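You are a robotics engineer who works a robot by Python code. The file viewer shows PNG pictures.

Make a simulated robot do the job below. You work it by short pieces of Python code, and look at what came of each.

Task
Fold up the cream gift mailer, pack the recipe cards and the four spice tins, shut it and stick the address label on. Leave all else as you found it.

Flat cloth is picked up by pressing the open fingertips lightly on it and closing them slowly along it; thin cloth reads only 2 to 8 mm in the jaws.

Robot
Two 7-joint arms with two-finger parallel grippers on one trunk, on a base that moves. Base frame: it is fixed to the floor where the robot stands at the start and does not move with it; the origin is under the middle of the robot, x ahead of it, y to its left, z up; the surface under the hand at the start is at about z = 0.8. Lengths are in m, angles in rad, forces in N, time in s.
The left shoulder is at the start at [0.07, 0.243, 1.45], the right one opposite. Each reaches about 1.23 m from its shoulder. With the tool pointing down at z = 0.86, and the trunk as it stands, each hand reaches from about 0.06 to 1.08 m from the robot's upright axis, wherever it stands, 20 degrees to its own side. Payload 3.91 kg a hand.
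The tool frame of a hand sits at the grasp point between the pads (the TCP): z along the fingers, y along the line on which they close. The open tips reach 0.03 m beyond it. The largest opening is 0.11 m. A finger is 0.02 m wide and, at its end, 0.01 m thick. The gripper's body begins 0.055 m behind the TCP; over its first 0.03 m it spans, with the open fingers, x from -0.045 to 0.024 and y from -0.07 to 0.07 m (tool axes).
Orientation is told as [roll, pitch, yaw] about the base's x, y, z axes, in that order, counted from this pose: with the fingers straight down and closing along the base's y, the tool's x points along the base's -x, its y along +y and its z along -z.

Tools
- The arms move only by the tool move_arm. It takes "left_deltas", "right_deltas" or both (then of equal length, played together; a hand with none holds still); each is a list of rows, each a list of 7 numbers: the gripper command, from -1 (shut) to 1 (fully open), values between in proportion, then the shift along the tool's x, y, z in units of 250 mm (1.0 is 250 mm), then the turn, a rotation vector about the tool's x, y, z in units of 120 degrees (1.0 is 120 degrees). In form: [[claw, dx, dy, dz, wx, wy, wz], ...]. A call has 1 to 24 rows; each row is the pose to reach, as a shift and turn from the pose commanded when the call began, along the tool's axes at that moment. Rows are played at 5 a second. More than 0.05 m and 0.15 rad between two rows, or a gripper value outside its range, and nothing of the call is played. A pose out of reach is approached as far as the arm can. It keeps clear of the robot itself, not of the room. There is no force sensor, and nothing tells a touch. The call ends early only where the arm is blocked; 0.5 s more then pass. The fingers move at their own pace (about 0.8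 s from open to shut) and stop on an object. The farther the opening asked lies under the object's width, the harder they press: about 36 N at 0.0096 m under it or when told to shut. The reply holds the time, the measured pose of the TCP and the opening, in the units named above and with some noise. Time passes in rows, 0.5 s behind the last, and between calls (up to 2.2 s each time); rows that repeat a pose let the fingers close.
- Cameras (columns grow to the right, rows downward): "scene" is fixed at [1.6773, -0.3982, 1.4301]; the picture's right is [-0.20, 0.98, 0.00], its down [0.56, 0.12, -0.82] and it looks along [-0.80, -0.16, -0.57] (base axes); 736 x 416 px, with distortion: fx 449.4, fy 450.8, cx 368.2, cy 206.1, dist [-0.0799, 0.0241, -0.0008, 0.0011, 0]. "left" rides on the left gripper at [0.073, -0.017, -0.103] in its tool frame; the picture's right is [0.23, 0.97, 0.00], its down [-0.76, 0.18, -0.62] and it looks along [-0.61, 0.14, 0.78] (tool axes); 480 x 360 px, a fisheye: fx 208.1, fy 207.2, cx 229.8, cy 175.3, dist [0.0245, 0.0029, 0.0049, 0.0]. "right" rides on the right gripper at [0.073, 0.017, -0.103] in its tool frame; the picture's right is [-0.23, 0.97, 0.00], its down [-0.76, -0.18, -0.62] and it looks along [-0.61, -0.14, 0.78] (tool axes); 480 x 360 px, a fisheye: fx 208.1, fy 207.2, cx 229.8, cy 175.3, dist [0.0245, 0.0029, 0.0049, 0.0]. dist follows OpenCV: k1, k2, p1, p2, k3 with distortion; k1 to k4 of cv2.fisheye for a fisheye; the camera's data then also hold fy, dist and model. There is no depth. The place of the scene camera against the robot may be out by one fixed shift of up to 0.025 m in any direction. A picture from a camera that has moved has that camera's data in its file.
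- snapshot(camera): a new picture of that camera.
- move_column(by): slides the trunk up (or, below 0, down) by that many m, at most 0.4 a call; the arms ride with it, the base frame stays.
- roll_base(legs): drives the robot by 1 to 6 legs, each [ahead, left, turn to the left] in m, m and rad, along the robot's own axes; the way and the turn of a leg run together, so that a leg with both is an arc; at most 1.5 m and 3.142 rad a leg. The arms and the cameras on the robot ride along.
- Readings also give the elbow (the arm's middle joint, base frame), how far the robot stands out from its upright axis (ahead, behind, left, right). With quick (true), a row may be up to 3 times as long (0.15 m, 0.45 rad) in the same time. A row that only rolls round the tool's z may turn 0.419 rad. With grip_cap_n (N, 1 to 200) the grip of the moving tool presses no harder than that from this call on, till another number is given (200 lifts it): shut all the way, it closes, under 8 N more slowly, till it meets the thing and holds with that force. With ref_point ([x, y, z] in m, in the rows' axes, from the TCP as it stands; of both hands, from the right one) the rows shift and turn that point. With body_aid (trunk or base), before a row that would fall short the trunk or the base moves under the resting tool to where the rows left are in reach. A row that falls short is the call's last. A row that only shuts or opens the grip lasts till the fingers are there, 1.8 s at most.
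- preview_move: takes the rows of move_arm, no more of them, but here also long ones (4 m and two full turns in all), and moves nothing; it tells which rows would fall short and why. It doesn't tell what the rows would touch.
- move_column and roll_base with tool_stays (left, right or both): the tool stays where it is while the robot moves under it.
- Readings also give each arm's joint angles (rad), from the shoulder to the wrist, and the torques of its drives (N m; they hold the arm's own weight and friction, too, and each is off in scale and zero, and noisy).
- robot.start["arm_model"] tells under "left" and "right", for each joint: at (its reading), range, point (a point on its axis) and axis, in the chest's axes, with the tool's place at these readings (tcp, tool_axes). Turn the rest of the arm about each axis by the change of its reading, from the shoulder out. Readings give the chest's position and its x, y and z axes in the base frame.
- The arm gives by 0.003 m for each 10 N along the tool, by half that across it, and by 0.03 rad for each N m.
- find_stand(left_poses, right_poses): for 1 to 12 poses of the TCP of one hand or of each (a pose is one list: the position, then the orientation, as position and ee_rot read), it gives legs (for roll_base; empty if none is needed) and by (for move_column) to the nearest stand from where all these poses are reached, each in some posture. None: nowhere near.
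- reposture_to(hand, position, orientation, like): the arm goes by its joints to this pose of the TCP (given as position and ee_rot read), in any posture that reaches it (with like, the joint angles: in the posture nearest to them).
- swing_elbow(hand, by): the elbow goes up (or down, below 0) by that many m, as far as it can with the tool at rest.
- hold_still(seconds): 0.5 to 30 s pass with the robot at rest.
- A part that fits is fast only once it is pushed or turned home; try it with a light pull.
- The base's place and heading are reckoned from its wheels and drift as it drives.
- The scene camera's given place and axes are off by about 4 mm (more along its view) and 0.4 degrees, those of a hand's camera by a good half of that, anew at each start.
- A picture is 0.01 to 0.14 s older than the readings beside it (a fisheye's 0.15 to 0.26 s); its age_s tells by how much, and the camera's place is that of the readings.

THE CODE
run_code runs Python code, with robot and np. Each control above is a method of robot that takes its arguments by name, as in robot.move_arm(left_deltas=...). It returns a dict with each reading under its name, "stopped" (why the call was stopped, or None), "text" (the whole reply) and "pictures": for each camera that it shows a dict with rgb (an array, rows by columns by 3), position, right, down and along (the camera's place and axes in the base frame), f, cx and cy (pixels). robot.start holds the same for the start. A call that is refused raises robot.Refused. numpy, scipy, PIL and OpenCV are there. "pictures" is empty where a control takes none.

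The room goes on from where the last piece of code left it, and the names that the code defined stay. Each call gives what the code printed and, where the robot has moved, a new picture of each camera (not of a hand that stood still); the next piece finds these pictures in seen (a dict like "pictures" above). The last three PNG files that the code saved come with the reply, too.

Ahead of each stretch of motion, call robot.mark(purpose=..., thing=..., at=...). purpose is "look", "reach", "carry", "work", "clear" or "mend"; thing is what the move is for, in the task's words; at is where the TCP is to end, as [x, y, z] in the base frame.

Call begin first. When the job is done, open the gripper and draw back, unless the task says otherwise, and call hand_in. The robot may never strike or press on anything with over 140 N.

Request:
begin()

```text
The code runs in /workdir/runs/start0.
clock: 0.0
left_position: [0.7591, -0.1465, 1.0245]
left_ee_rot: [0.002, 0.002, -0.001]
left_grip_width: 0.1099
left_joint angles: [0.888, 0.133, -1.082, 1.494, 0.838, -1.81, 1.094]
left_joint torques: [60.26, -10.0, 19.84, 19.96, 0.39, -0.56, -0.27]
left_elbow: [0.4983, 0.2837, 1.1225]
right_position: [0.553, -0.5877, 1.0215]
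right_ee_rot: [-0.001, 0.001, 0.0]
right_grip_width: 0.11
right_joint angles: [-0.056, 0.654, 0.29, 1.991, 0.721, -2.012, 0.044]
right_joint torques: [17.53, 31.19, 10.19, 12.34, 0.07, 0.19, -0.01]
right_elbow: [0.0798, -0.5812, 1.0241]
trunk travel left (down, up): [-0.895, 0.045]
robot x, y, heading: [-0.0011, -0.0008, 0.004]
stands out: [0.818, 0.27, 0.366, 0.676]
chest position: [0.011, -0.0048, 1.4508]
chest axes: [[1.0, 0.0, -0.0077], [0.0, 1.0, 0.004], [0.0077, -0.004, 1.0]]
at 0 s; pictures: scene, right, left
```

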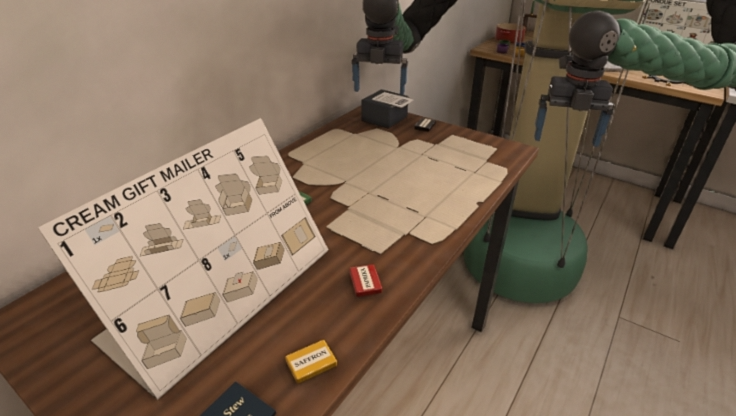

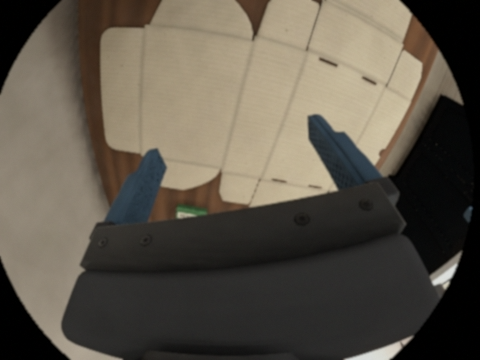

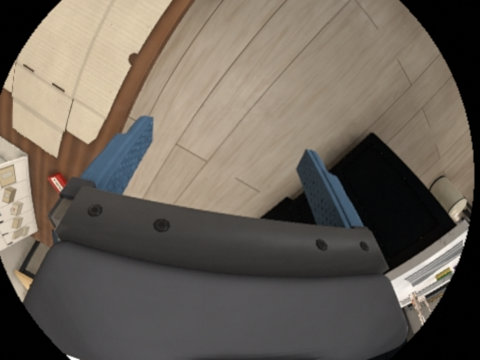

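```python
import cv2, pickle
from PIL import Image
S=robot.start
print(S.keys())
for k,v in S['pictures'].items():
    print(k,{a:(b if a!='rgb' else b.shape) for a,b in v.items()})
print(S['arm_model'])
def save(img,name,scale=1,box=None):
    im=Image.fromarray(img)
    if box: im=im.crop(box)
    if scale!=1: im=im.resize((int(im.width*scale),int(im.height*scale)),Image.BICUBIC)
    im.save(name)
sc=S['pictures']['scene']['rgb']
save(sc,'a.png',4,(30,110,340,410))
save(sc,'b.png',5,(270,70,550,310))
save(sc,'c.png',2)
```

```text
dict_keys(['stopped', 'text', 'clock', 'left_position', 'left_ee_rot', 'left_grip_width', 'left_joint angles', 'left_joint torques', 'left_elbow', 'right_position', 'right_ee_rot', 'right_grip_width', 'right_joint angles', 'right_joint torques', 'right_elbow', 'trunk travel left (down, up)', 'robot x, y, heading', 'stands out', 'chest position', 'chest axes', 'pictures', 'arm_model'])
scene {'position': array([ 1.6773, -0.3982,  1.4301]), 'right': array([-0.2   ,  0.9798,  0.    ]), 'down': array([ 0.5633,  0.115 , -0.8182]), 'along': array([-0.8017, -0.1637, -0.5749]), 'f': 449.4, 'cx': 368.2, 'cy': 206.1, 'fy': 450.8, 'dist': array([-0.0799,  0.0241, -0.0008,  0.0011,  0.    ]), 'model': 'radial', 'age_s': 0.041, 'rgb': (416, 736, 3)}
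right {'position': array([ 0.4793, -0.5708,  1.1237]), 'right': array([0.2268, 0.9739, 0.0013]), 'down': array([ 0.7618, -0.1782,  0.6228]), 'along': array([ 0.6069, -0.1402, -0.7823]), 'f': 208.1, 'cx': 229.8, 'cy': 175.3, 'fy': 207.2, 'dist': array([0.0245, 0.0029, 0.0049, 0.    ]), 'model': 'fisheye', 'age_s': 0.25, 'rgb': (360, 480, 3)}
left {'position': array([ 0.6866, -0.1625,  1.1265]), 'right': array([-0.2278,  0.9738,  0.0028]), 'down': array([0.7631, 0.1767, 0.6216]), 'along': array([ 0.6048,  0.1437, -0.7832]), 'f': 208.1, 'cx': 229.8, 'cy': 175.3, 'fy': 207.2, 'dist': array([0.0245, 0.0029, 0.0049, 0.    ]), 'model': 'fisheye', 'age_s': 0.204, 'rgb': (360, 480, 3)}
{'left': {'at': [0.8882, 0.1323, -1.08193, 1.4947, 0.83776, -1.81008, 1.09432], 'range': [[-1.15192, 2.96706], [-0.40143, 2.56563], [-2.56563, 2.56563], [0.03491, 2.51327], [-2.86234, 2.86234], [-2.00713, 2.00713], [-3.00197, 3.00197]], 'point': [[0.0588, 0.1616, 0.0006], [0.0588, 0.2482, 0.0002], [0.1844, 0.2692, -0.1003], [0.4917, 0.2858, -0.324], [0.5898, 0.1554, -0.3079], [0.7399, -0.1371, -0.2233], [0.7407, -0.1375, -0.2782]], 'axis': [[0.0, -1.0, 0.004], [0.6248, 0.0031, 0.7807], [-0.7739, -0.1294, 0.6199], [-0.5033, -0.4684, -0.7262], [-0.442, 0.8616, -0.2494], [-0.8886, -0.4586, -0.0097], [-0.0145, 0.0069, 0.9999]], 'slides': [False, False, False, False, False, False, False], 'tcp': [0.7426, -0.1384, -0.4132], 'tool_axes': [[-0.9999, 0.0, -0.0145], [0.0001, 1.0, -0.0069], [0.0145, -0.0069, -0.9999]]}, 'right': {'at': [-0.05655, 0.65397, 0.2906, 1.9916, 0.72152, -2.01236, 0.04381], 'range': [[-1.15192, 2.96706], [-0.40143, 2.56563], [-2.56563, 2.56563], [0.03491, 2.51327], [-2.86234, 2.86234], [-2.00713, 2.00713], [-3.00197, 3.00197]], 'point': [[0.0588, -0.1501, 0.0018], [0.0588, -0.2368, 0.0021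], [0.0525, -0.336, -0.1261], [0.0737, -0.5759, -0.4205], [0.2303, -0.5932, -0.3751], [0.5348, -0.5787, -0.2258], [0.5356, -0.5791, -0.2808]], 'axis': [[0.0, -1.0, 0.004], [-0.9988, 0.0002, 0.0489], [-0.0388, -0.6115, -0.7903], [-0.2577, -0.758, 0.5991], [0.8971, 0.0427, 0.4398], [0.0437, -0.999, 0.0079], [0.0141, -0.0073, -0.9999]], 'slides': [False, False, False, False, False, False, False], 'tcp': [0.5375, -0.5801, -0.4158], 'tool_axes': [[-0.9999, 0.0, -0.0141], [0.0001, 1.0, -0.0073], [0.0141, -0.0073, -0.9999]]}}
at 0 s; pictures: a.png, b.png, c.png
```

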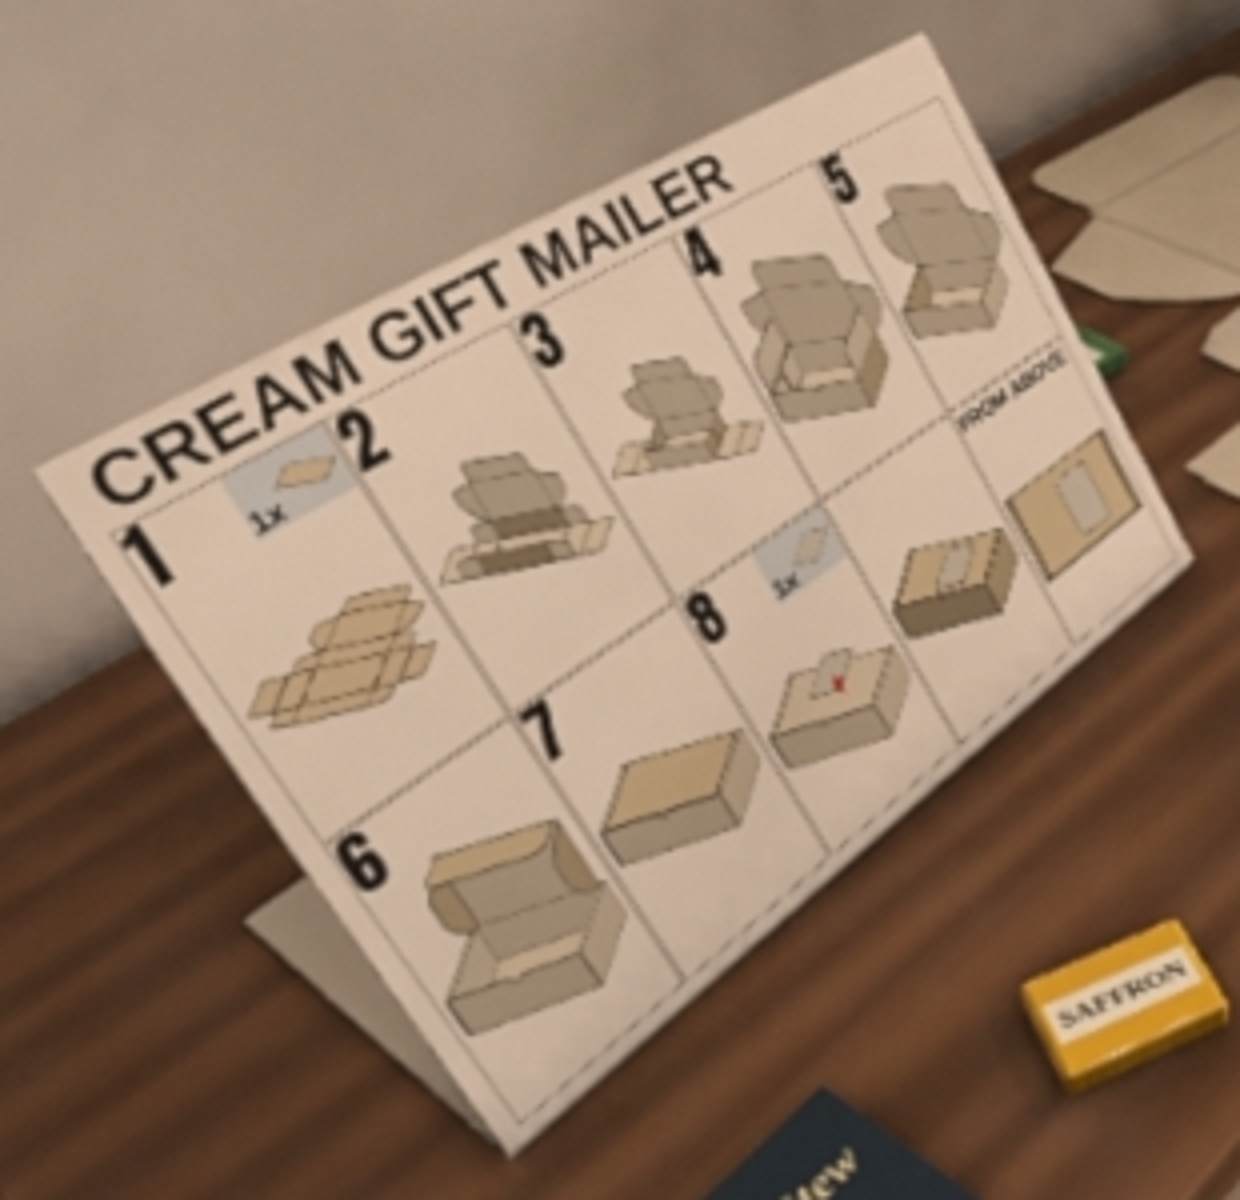

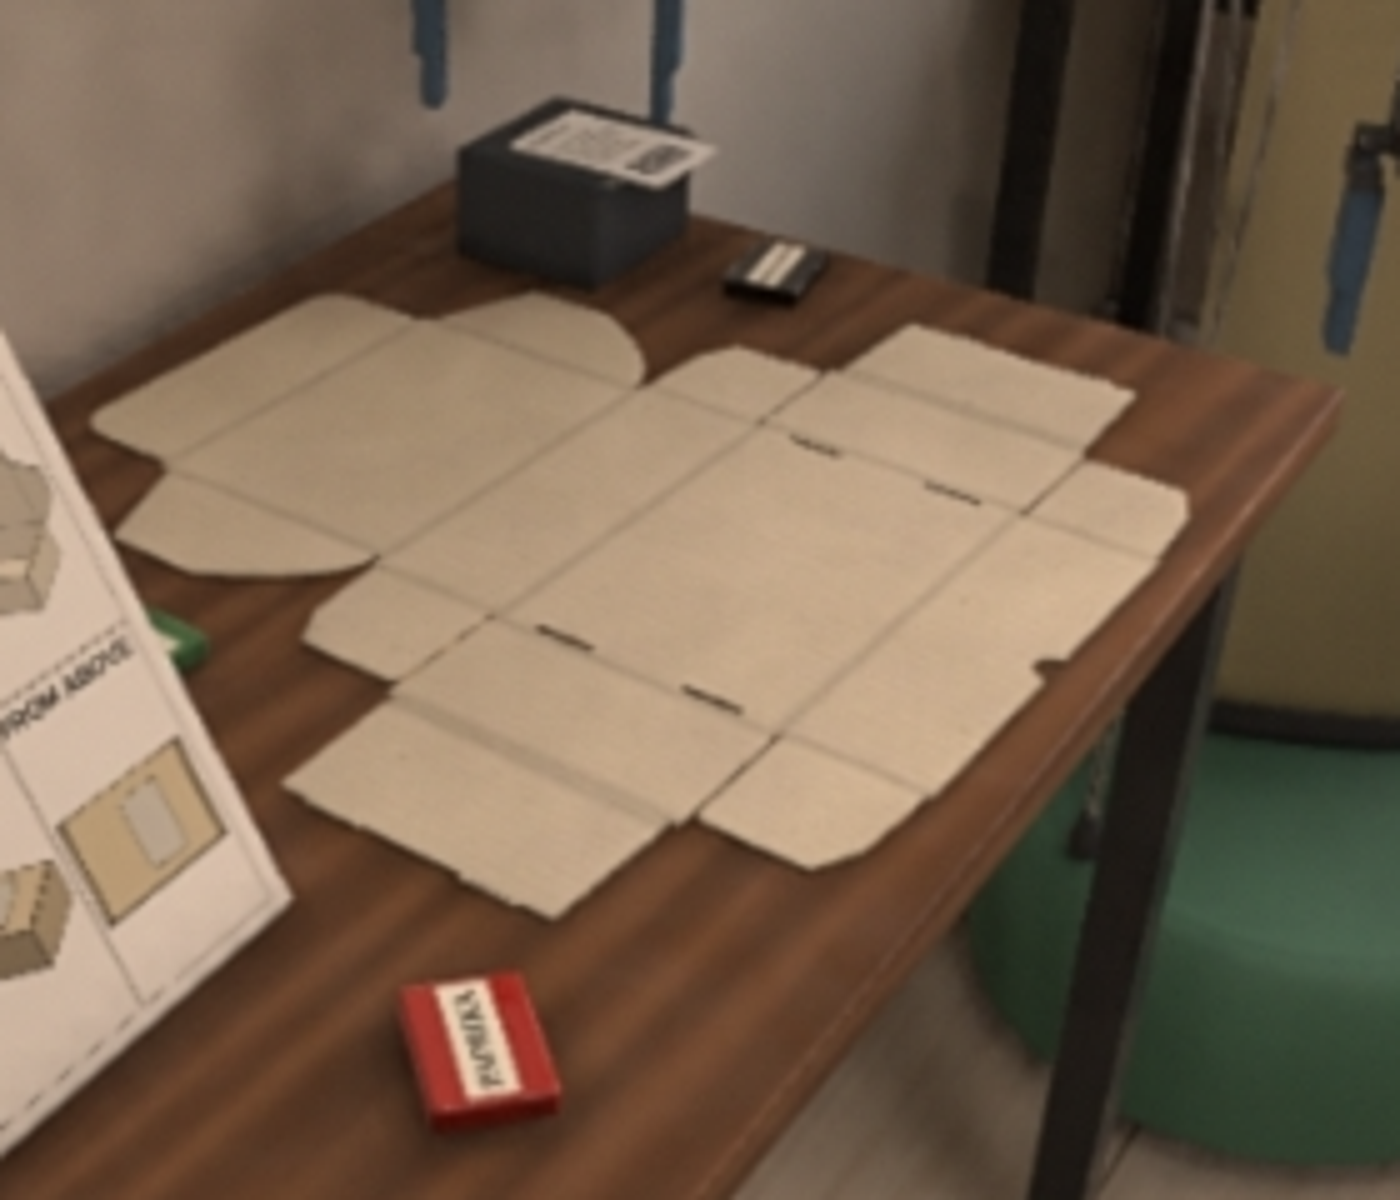

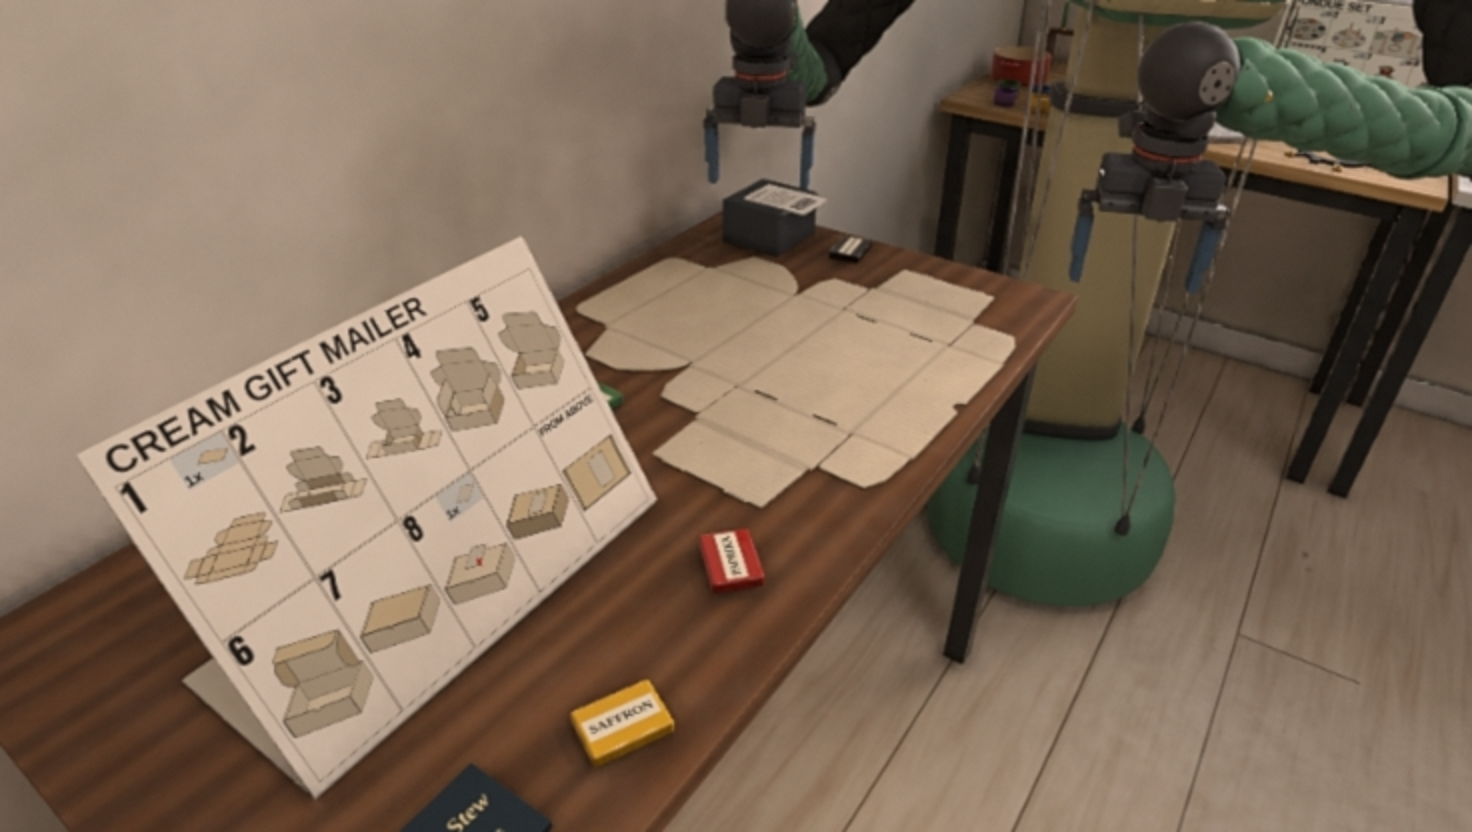

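```python
lib=r'''
import numpy as np, cv2
from PIL import Image, ImageDraw
from scipy.spatial.transform import Rotation as Rot
def save(img,name,scale=1,box=None):
    im=Image.fromarray(np.clip(img,0,255).astype(np.uint8))
    if box: im=im.crop(box)
    if scale!=1: im=im.resize((int(im.width*scale),int(im.height*scale)),Image.BICUBIC)
    im.save(name)
def camR(c): return np.array([c['right'],c['down'],c['along']])
def proj(c,P):
    P=np.asarray(P,float); sh=P.shape[:-1]; P=P.reshape(-1,3)
    Q=(P-c['position'])@camR(c).T
    d=c['dist']
    if c['model']=='fisheye':
        r=np.hypot(Q[:,0],Q[:,1]); th=np.arctan2(r,Q[:,2])
        td=th*(1+d[0]*th**2+d[1]*th**4+d[2]*th**6+d[3]*th**8)
        s=td/np.maximum(r,1e-9); x=Q[:,0]*s; y=Q[:,1]*s
    else:
        a=Q[:,0]/Q[:,2]; b=Q[:,1]/Q[:,2]; r2=a*a+b*b
        k=1+d[0]*r2+d[1]*r2**2+d[4]*r2**3
        x=a*k+2*d[2]*a*b+d[3]*(r2+2*a*a); y=b*k+d[2]*(r2+2*b*b)+2*d[3]*a*b
        x=np.where(Q[:,2]>0.01,x,1e3)
    return np.stack([x*c['f']+c['cx'],y*c['fy']+c['cy']],-1).reshape(sh+(2,))
def ray(c,uv):
    uv=np.asarray(uv,float).reshape(-1,2)
    K=np.array([[c['f'],0,c['cx']],[0,c['fy'],c['cy']],[0,0,1]])
    if c['model']=='fisheye':
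        x=(uv[:,0]-c['cx'])/c['f']; y=(uv[:,1]-c['cy'])/c['fy']; td=np.hypot(x,y); th=td.copy(); d=c['dist']
        for _ in range(20): th=td/(1+d[0]*th**2+d[1]*th**4+d[2]*th**6+d[3]*th**8)
        s=np.sin(th)/np.maximum(td,1e-9); v=np.stack([x*s,y*s,np.cos(th)],-1)
    else:
        n=cv2.undistortPoints(uv.reshape(-1,1,2),K,np.array(c['dist'],float)).reshape(-1,2)
        v=np.c_[n,np.ones(len(n))]; v/=np.linalg.norm(v,axis=1)[:,None]
    return v@camR(c)
def onz(c,uv,z):
    v=ray(c,uv); t=(z-c['position'][2])/v[:,2]
    return (c['position']+v*t[:,None]).squeeze()
def tri(obs):
    A=np.zeros((3,3)); b=np.zeros(3)
    for c,uv in obs:
        v=ray(c,uv)[0]; M=np.eye(3)-np.outer(v,v); A+=M; b+=M@c['position']
    p=np.linalg.solve(A,b)
    return p,[np.round(proj(c,p)-np.array(uv),1) for c,uv in obs]
def warp(c,O,U,V,ur,vr,res=0.001,img=None):
    # picture: right = U, down = V
    u=np.arange(ur[0],ur[1],res); v=np.arange(vr[0],vr[1],res)
    P=np.array(O)+u[None,:,None]*np.array(U)+v[:,None,None]*np.array(V)
    m=proj(c,P).astype(np.float32)
    im=c['rgb'] if img is None else img
    return cv2.remap(im.astype(np.float32),m[...,0],m[...,1],cv2.INTER_CUBIC)
def grid(img,ur,vr,res,step=0.05,col=(0,255,255)):
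    im=Image.fromarray(np.clip(img,0,255).astype(np.uint8)); d=ImageDraw.Draw(im,'RGBA')
    for u in np.arange(np.ceil(ur[0]/step)*step,ur[1],step):
        x=(u-ur[0])/res; d.line([x,0,x,im.height],fill=col+(60,)); d.text((x+2,2),'%.2f'%u,fill=col)
    for v in np.arange(np.ceil(vr[0]/step)*step,vr[1],step):
        y=(v-vr[0])/res; d.line([0,y,im.width,y],fill=col+(60,)); d.text((2,y+2),'%.2f'%v,fill=col)
    return np.array(im)
'''
open('lib.py','w').write(lib); exec(lib)
def avgsnap(cam,n=8):
    acc=[]
    for i in range(n):
        r=robot.snapshot(camera=cam); c=r['pictures'][cam]; acc.append(c['rgb'].astype(np.float32))
    c=dict(c); c['rgb']=np.mean(acc,0); return c
import time
t=time.time()
C0={k:avgsnap(k,6) for k in ['scene','left','right']}
print(time.time()-t, robot.snapshot(camera='scene')['text'])
ur=(0.1,1.6); vr=(0.0,1.1)
save(grid(warp(C0['scene'],[0,0,0.8],[1,0,0],[0,-1,0],ur,vr,0.001),ur,vr,0.001,0.1),'a.png')
save(grid(warp(C0['right'],[0,0,0.8],[1,0,0],[0,-1,0],ur,vr,0.001),ur,vr,0.001,0.1),'b.png')
save(grid(warp(C0['left'],[0,0,0.8],[1,0,0],[0,-1,0],ur,vr,0.001),ur,vr,0.001,0.1),'c.png')
```

```text
10.724537372589111 taken
at 0 s; pictures: a.png, b.png, c.png
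```

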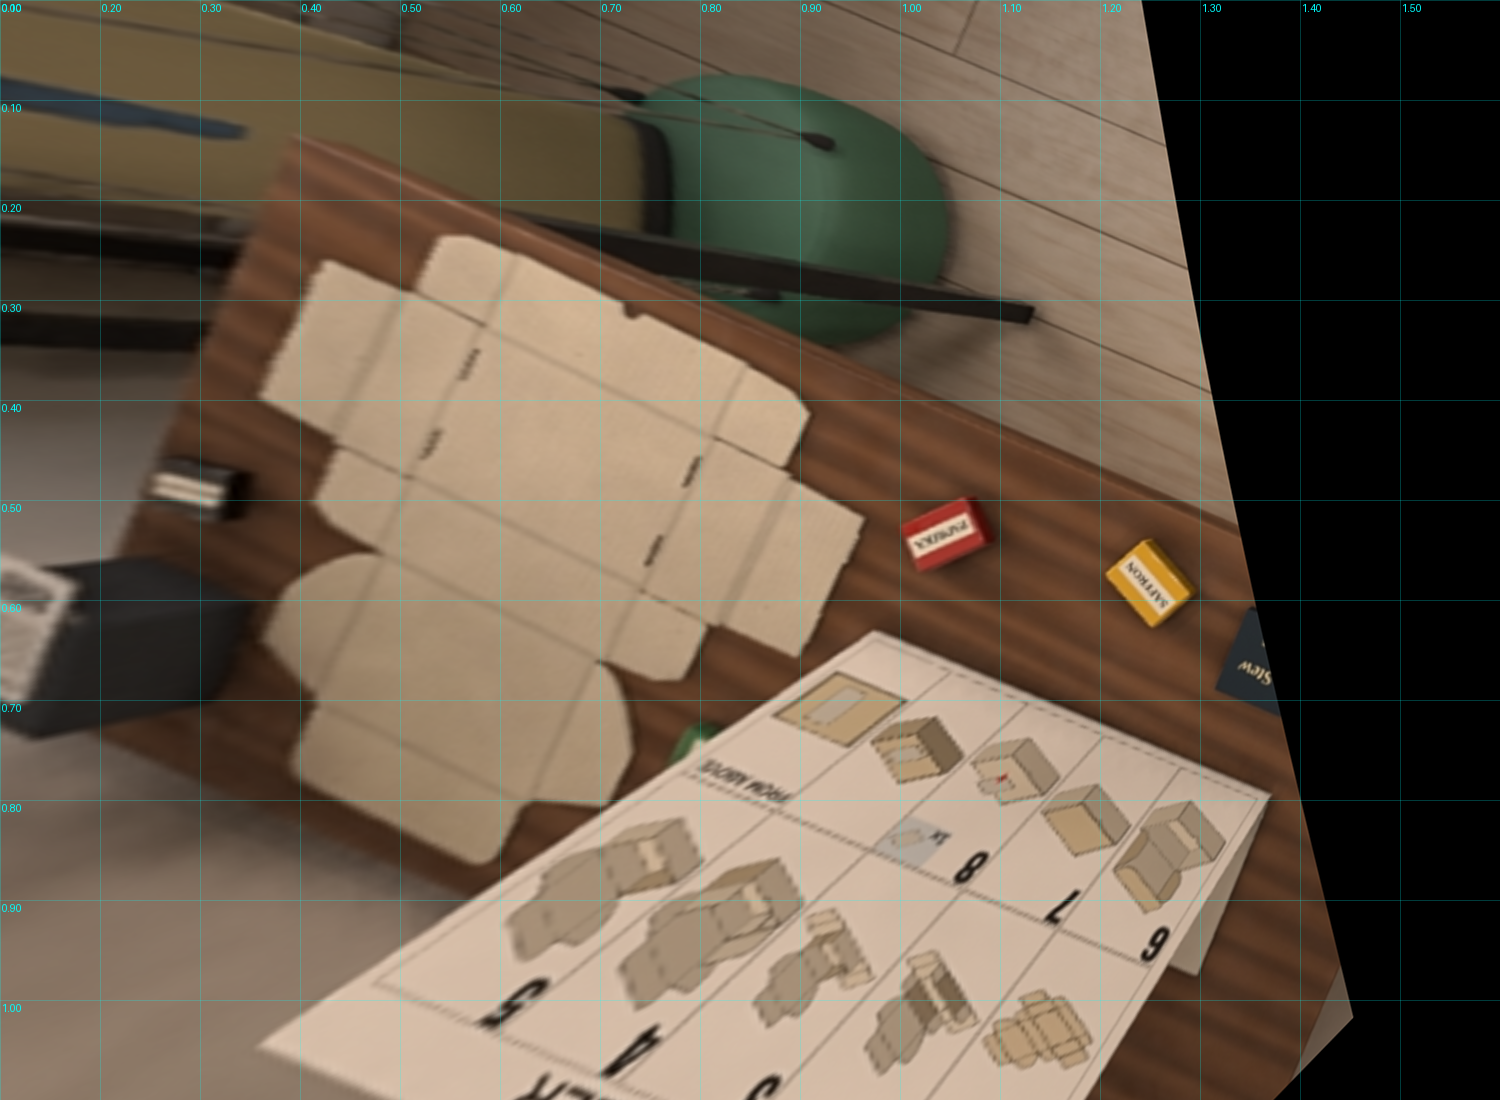

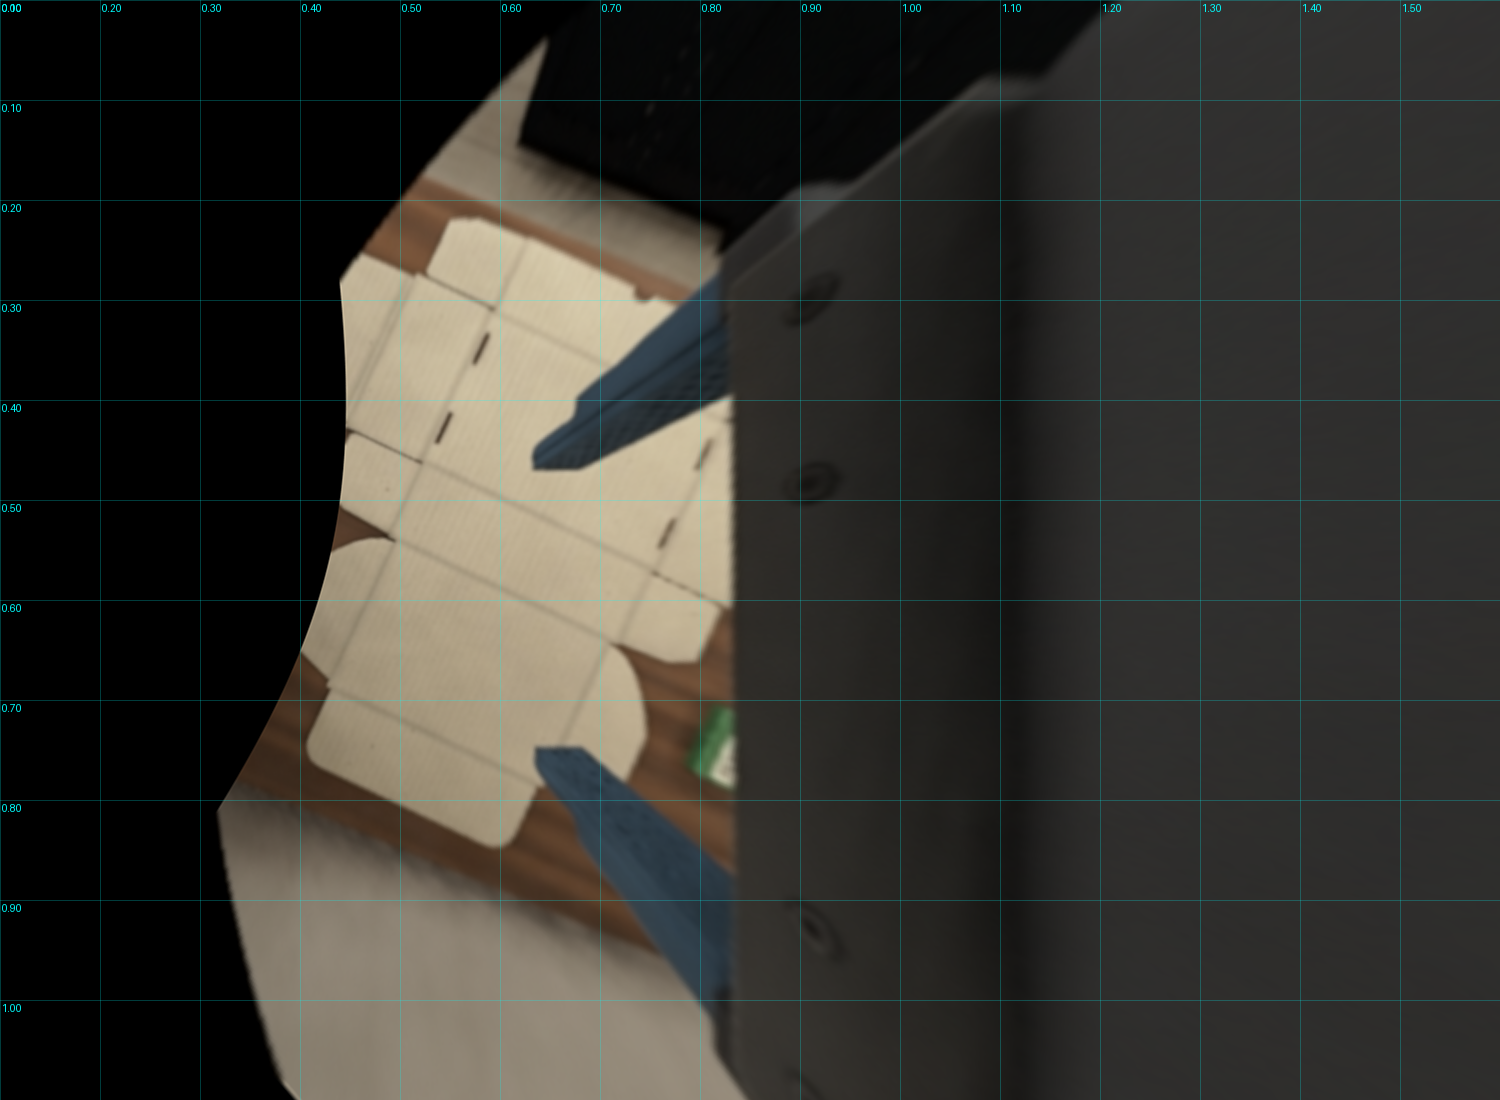

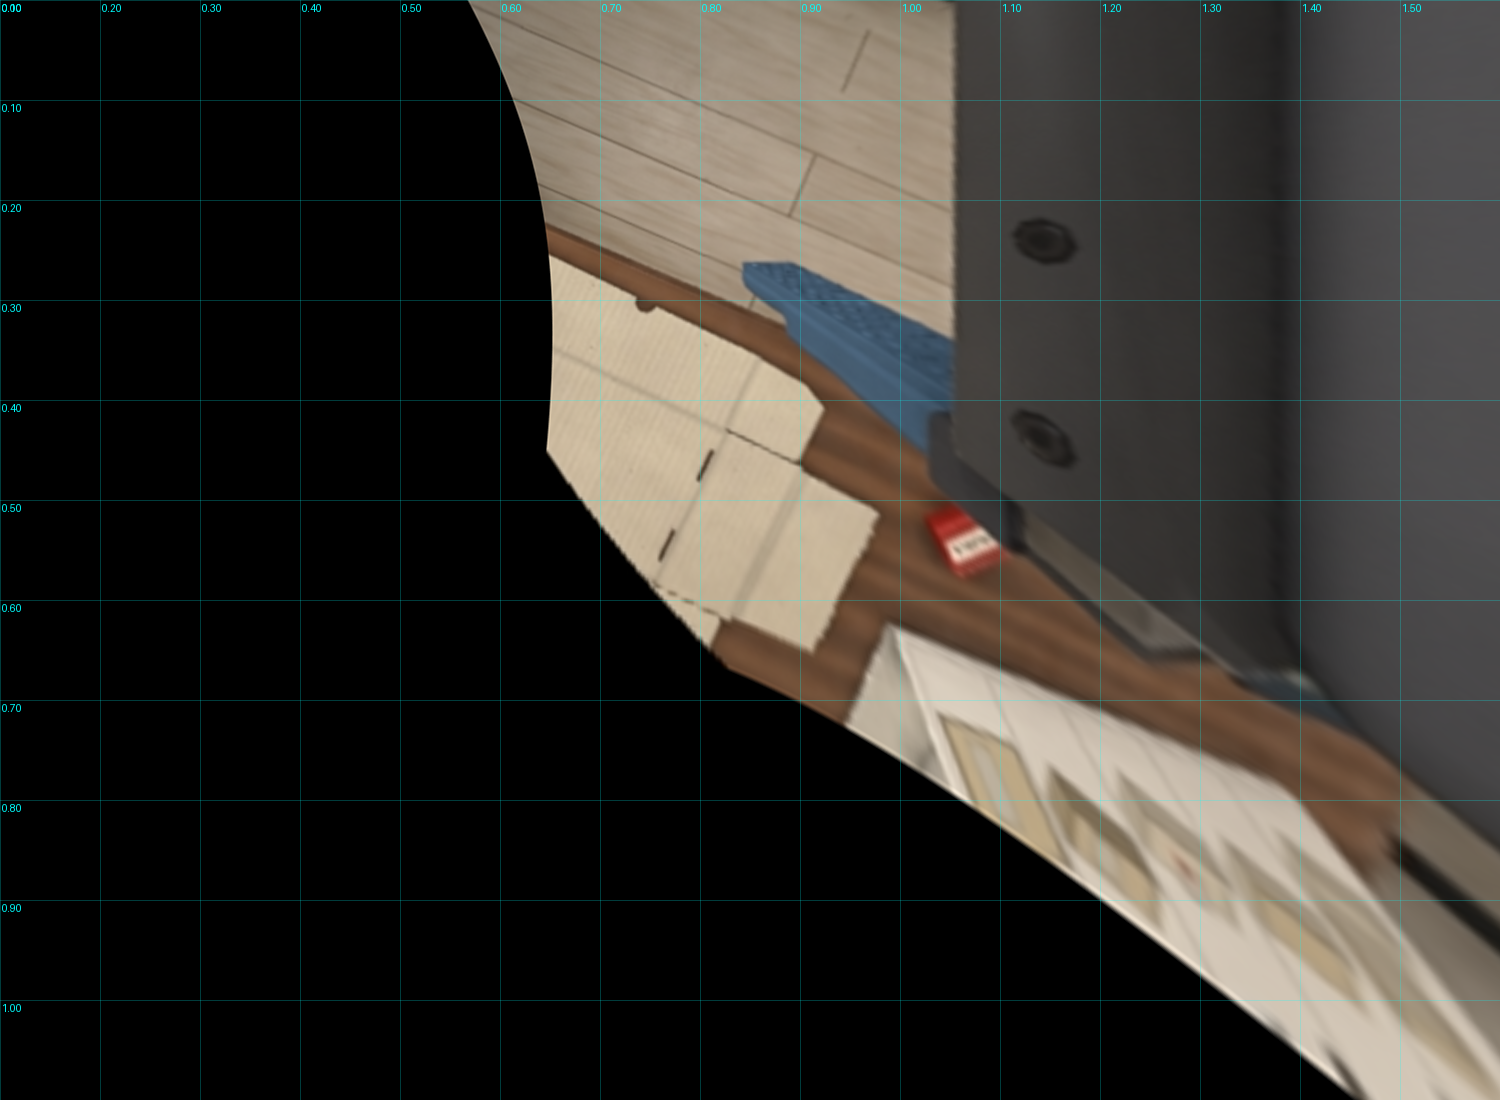

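```python
sc=avgsnap('scene',16); C0['scene']=sc
src=np.float32([[30+35/4,110+467/4],[30+922/4,110+33/4],[30+1195/4,110+558/4],[30+512/4,110+1157/4]])
W,H=1800,1200
M=cv2.getPerspectiveTransform(src,np.float32([[0,0],[W,0],[W,H],[0,H]]))
im=cv2.warpPerspective(sc['rgb'],M,(W,H),flags=cv2.INTER_LANCZOS4)
bl=cv2.GaussianBlur(im,(0,0),6); im=im+1.2*(im-bl)
save(im*1.15,'a.png')
save(C0['left']['rgb']*1.3,'b.png',3)
save(C0['right']['rgb']*1.3,'c.png',3)
```

```text
at 0 s; pictures: a.png, b.png, c.png
```

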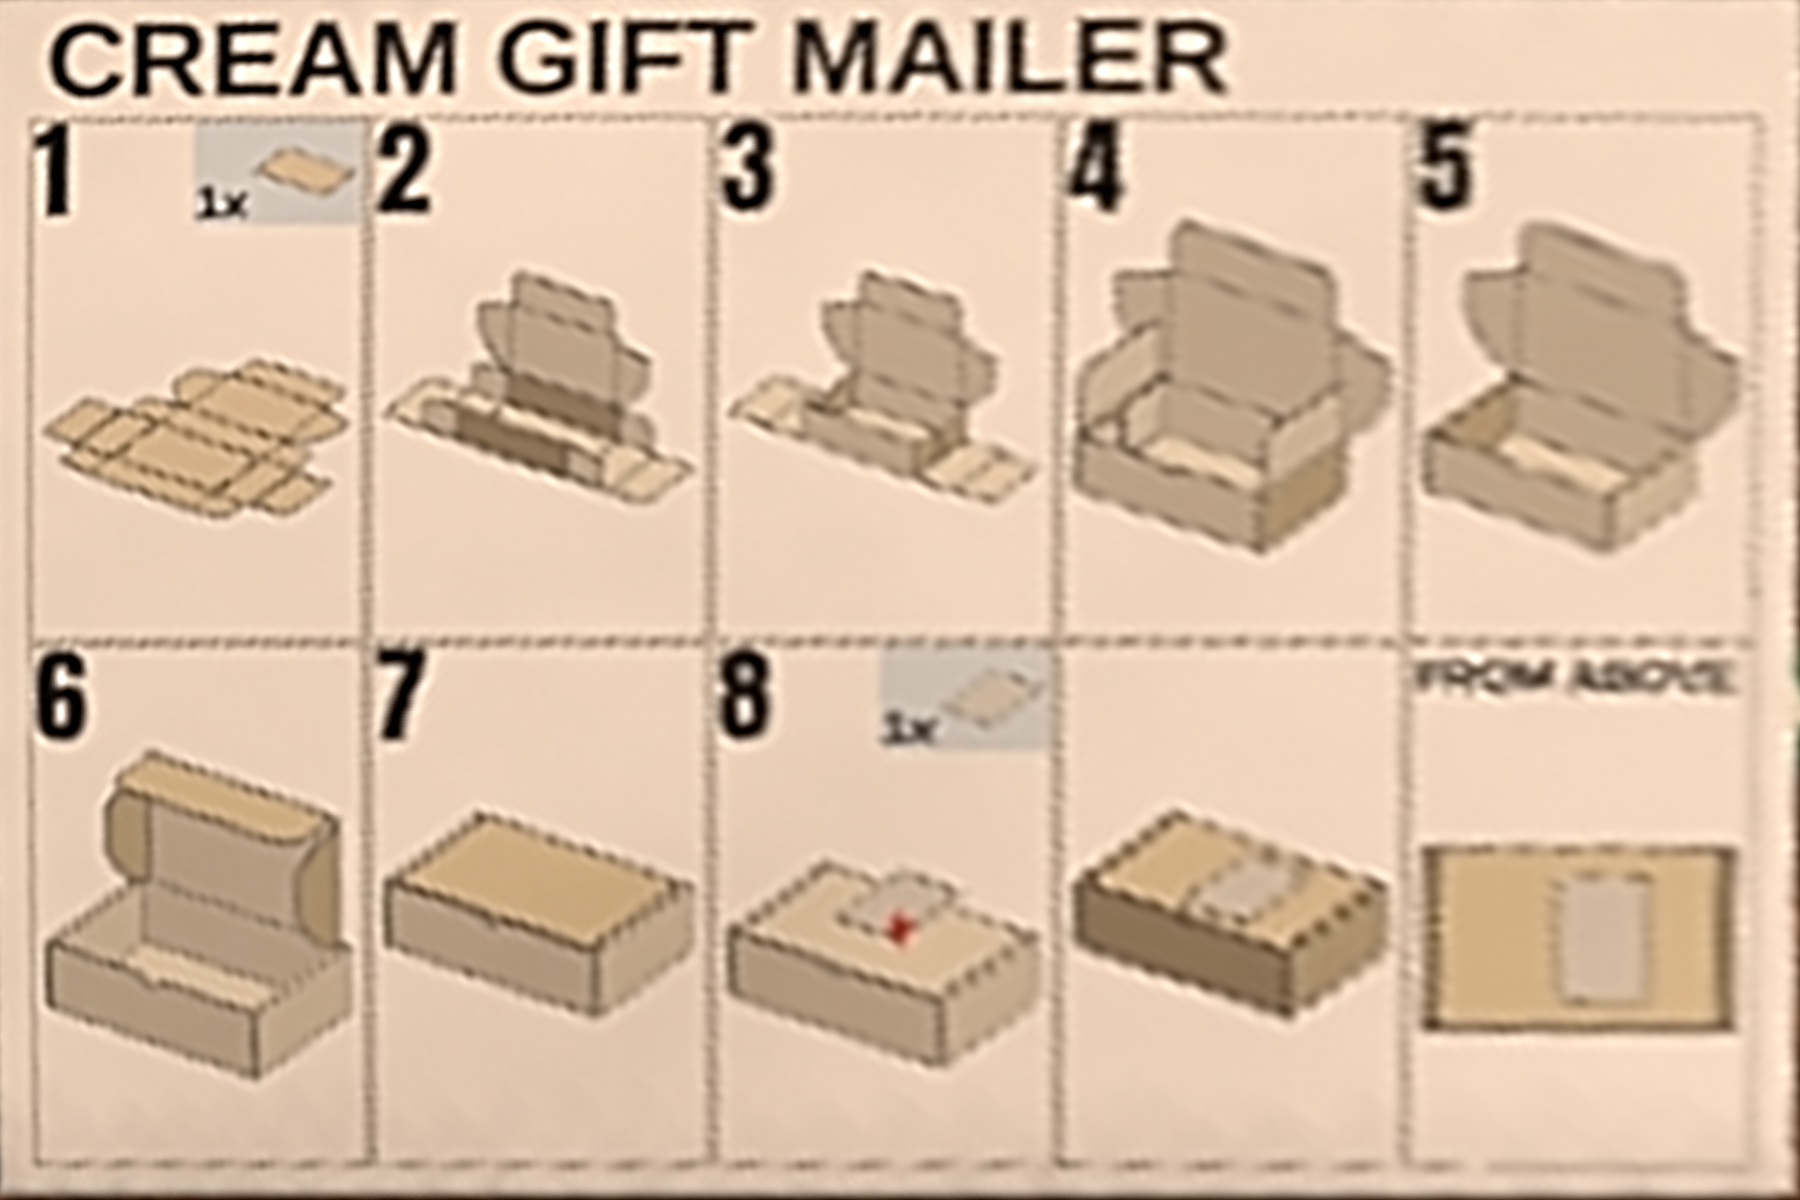

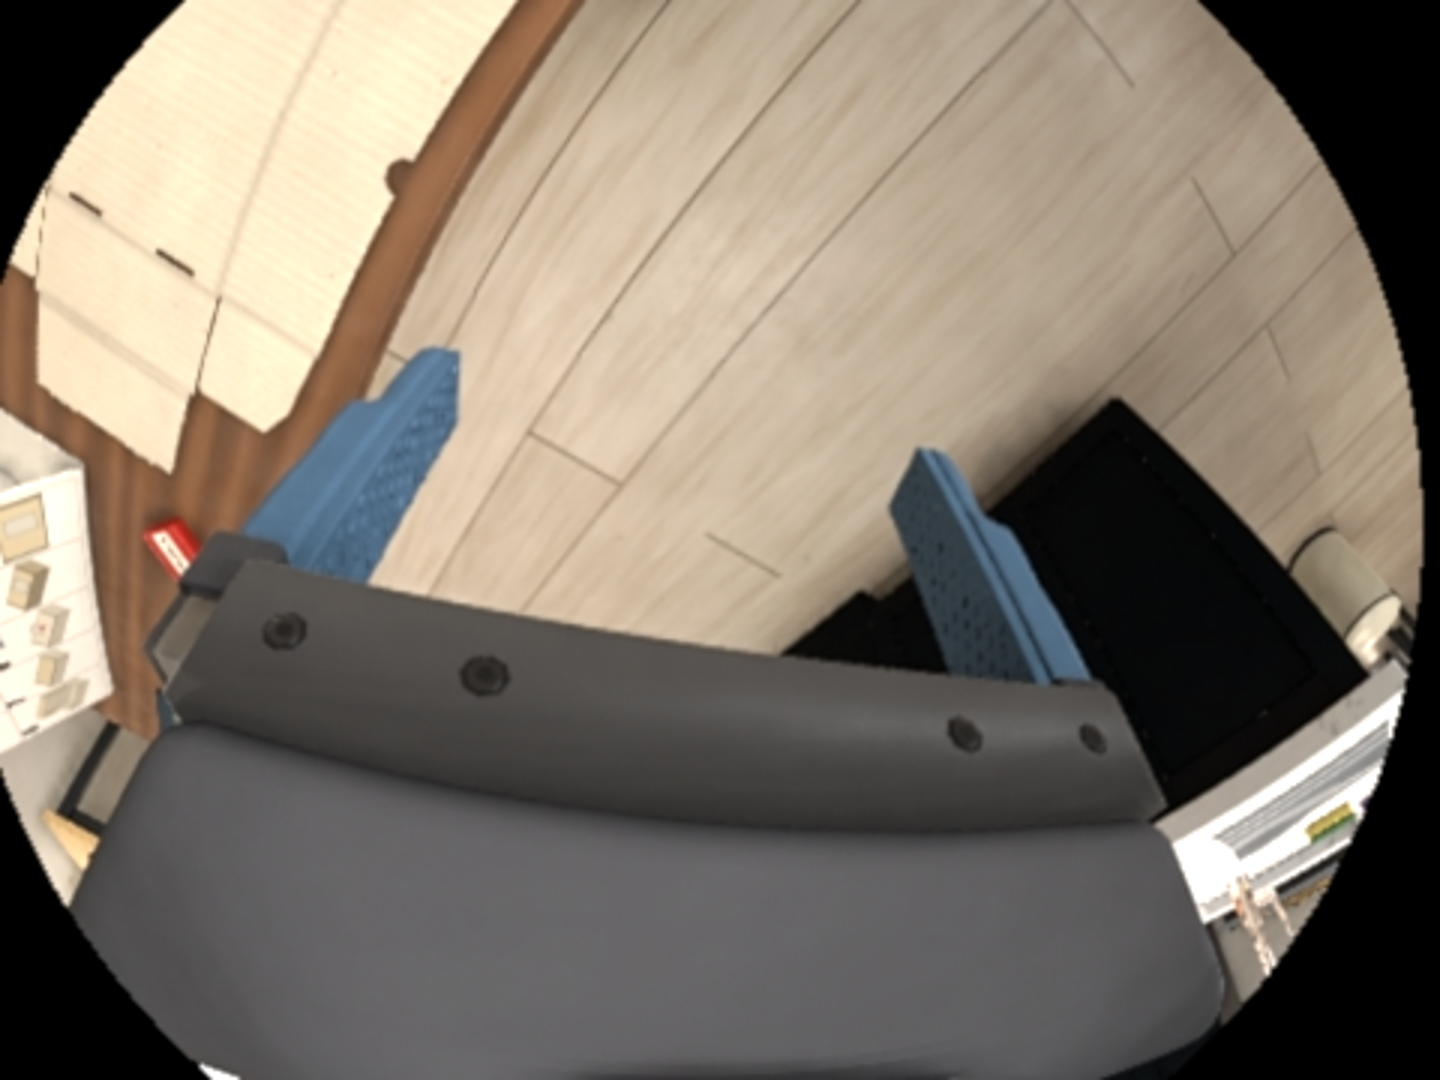

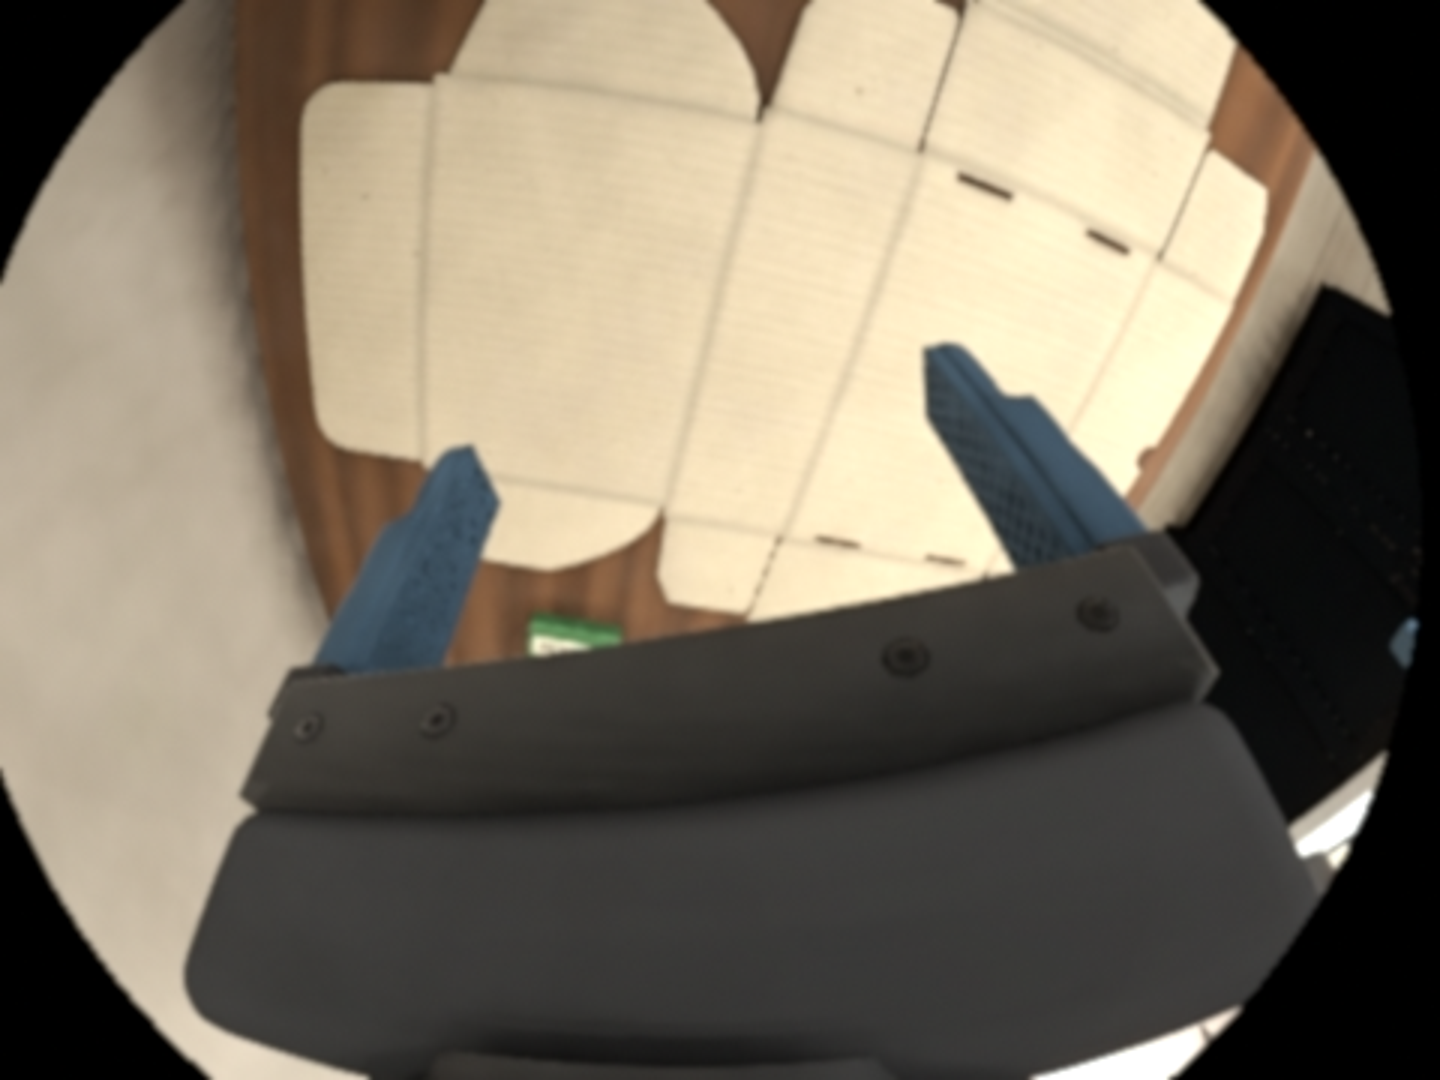

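```python
sc=C0['scene']
print('cab corner',onz(C0['left'],[1115/3,400/3],0), onz(C0['left'],[985/3,515/3],0), onz(C0['left'],[865/3,592/3],0),onz(C0['left'],[1310/3,560/3],0))
print('leg',onz(sc,[478,330],0),'other legs',onz(sc,[[650,240],[670,247],[660,195]],0))
print('base',onz(sc,[[463,255],[587,248]],0.15))
# gripper frontal view: plane x = left tcp x
ur=(-0.15,0.15); vr=(-0.32,0.06)
im=warp(sc,S['left_position'],[0,1,0],[0,0,-1],ur,vr,0.0004)
im2=warp(sc,S['right_position'],[0,1,0],[0,0,-1],ur,vr,0.0004)
save(np.hstack([grid(im*1.6,ur,vr,0.0004,0.02),grid(im2*1.6,ur,vr,0.0004,0.02)]),'a.png')
# finger pad planes in hand camera
cl=C0['left']; cr=C0['right']
ur=(-0.04,0.04); vr=(-0.07,0.05)
ims=[]
for c,p in ((cl,S['left_position']),(cr,S['right_position'])):
    for s in (-1,1):
        ims.append(grid(warp(c,np.array(p)+[0,s*0.055,0],[1,0,0],[0,0,-1],ur,vr,0.0002)*1.6,ur,vr,0.0002,0.01))
save(np.hstack(ims),'b.png')
```

```text
cab corner [0.97285759 0.91521838 0.        ] [1.36015621 0.7405634  0.        ] [1.66799632 0.53895196 0.        ] [1.20536829 2.25863554 0.        ]
leg [ 0.43922351 -0.20206099  0.        ] other legs [[-0.30910326  0.67004287  0.        ]
 [-0.26919196  0.75633076  0.        ]
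 [-0.77172778  0.86156149  0.        ]]
base [[ 0.1685625  -0.28963044  0.15      ]
 [ 0.01490954  0.2543576   0.15      ]]
at 0 s; pictures: a.png, b.png
```

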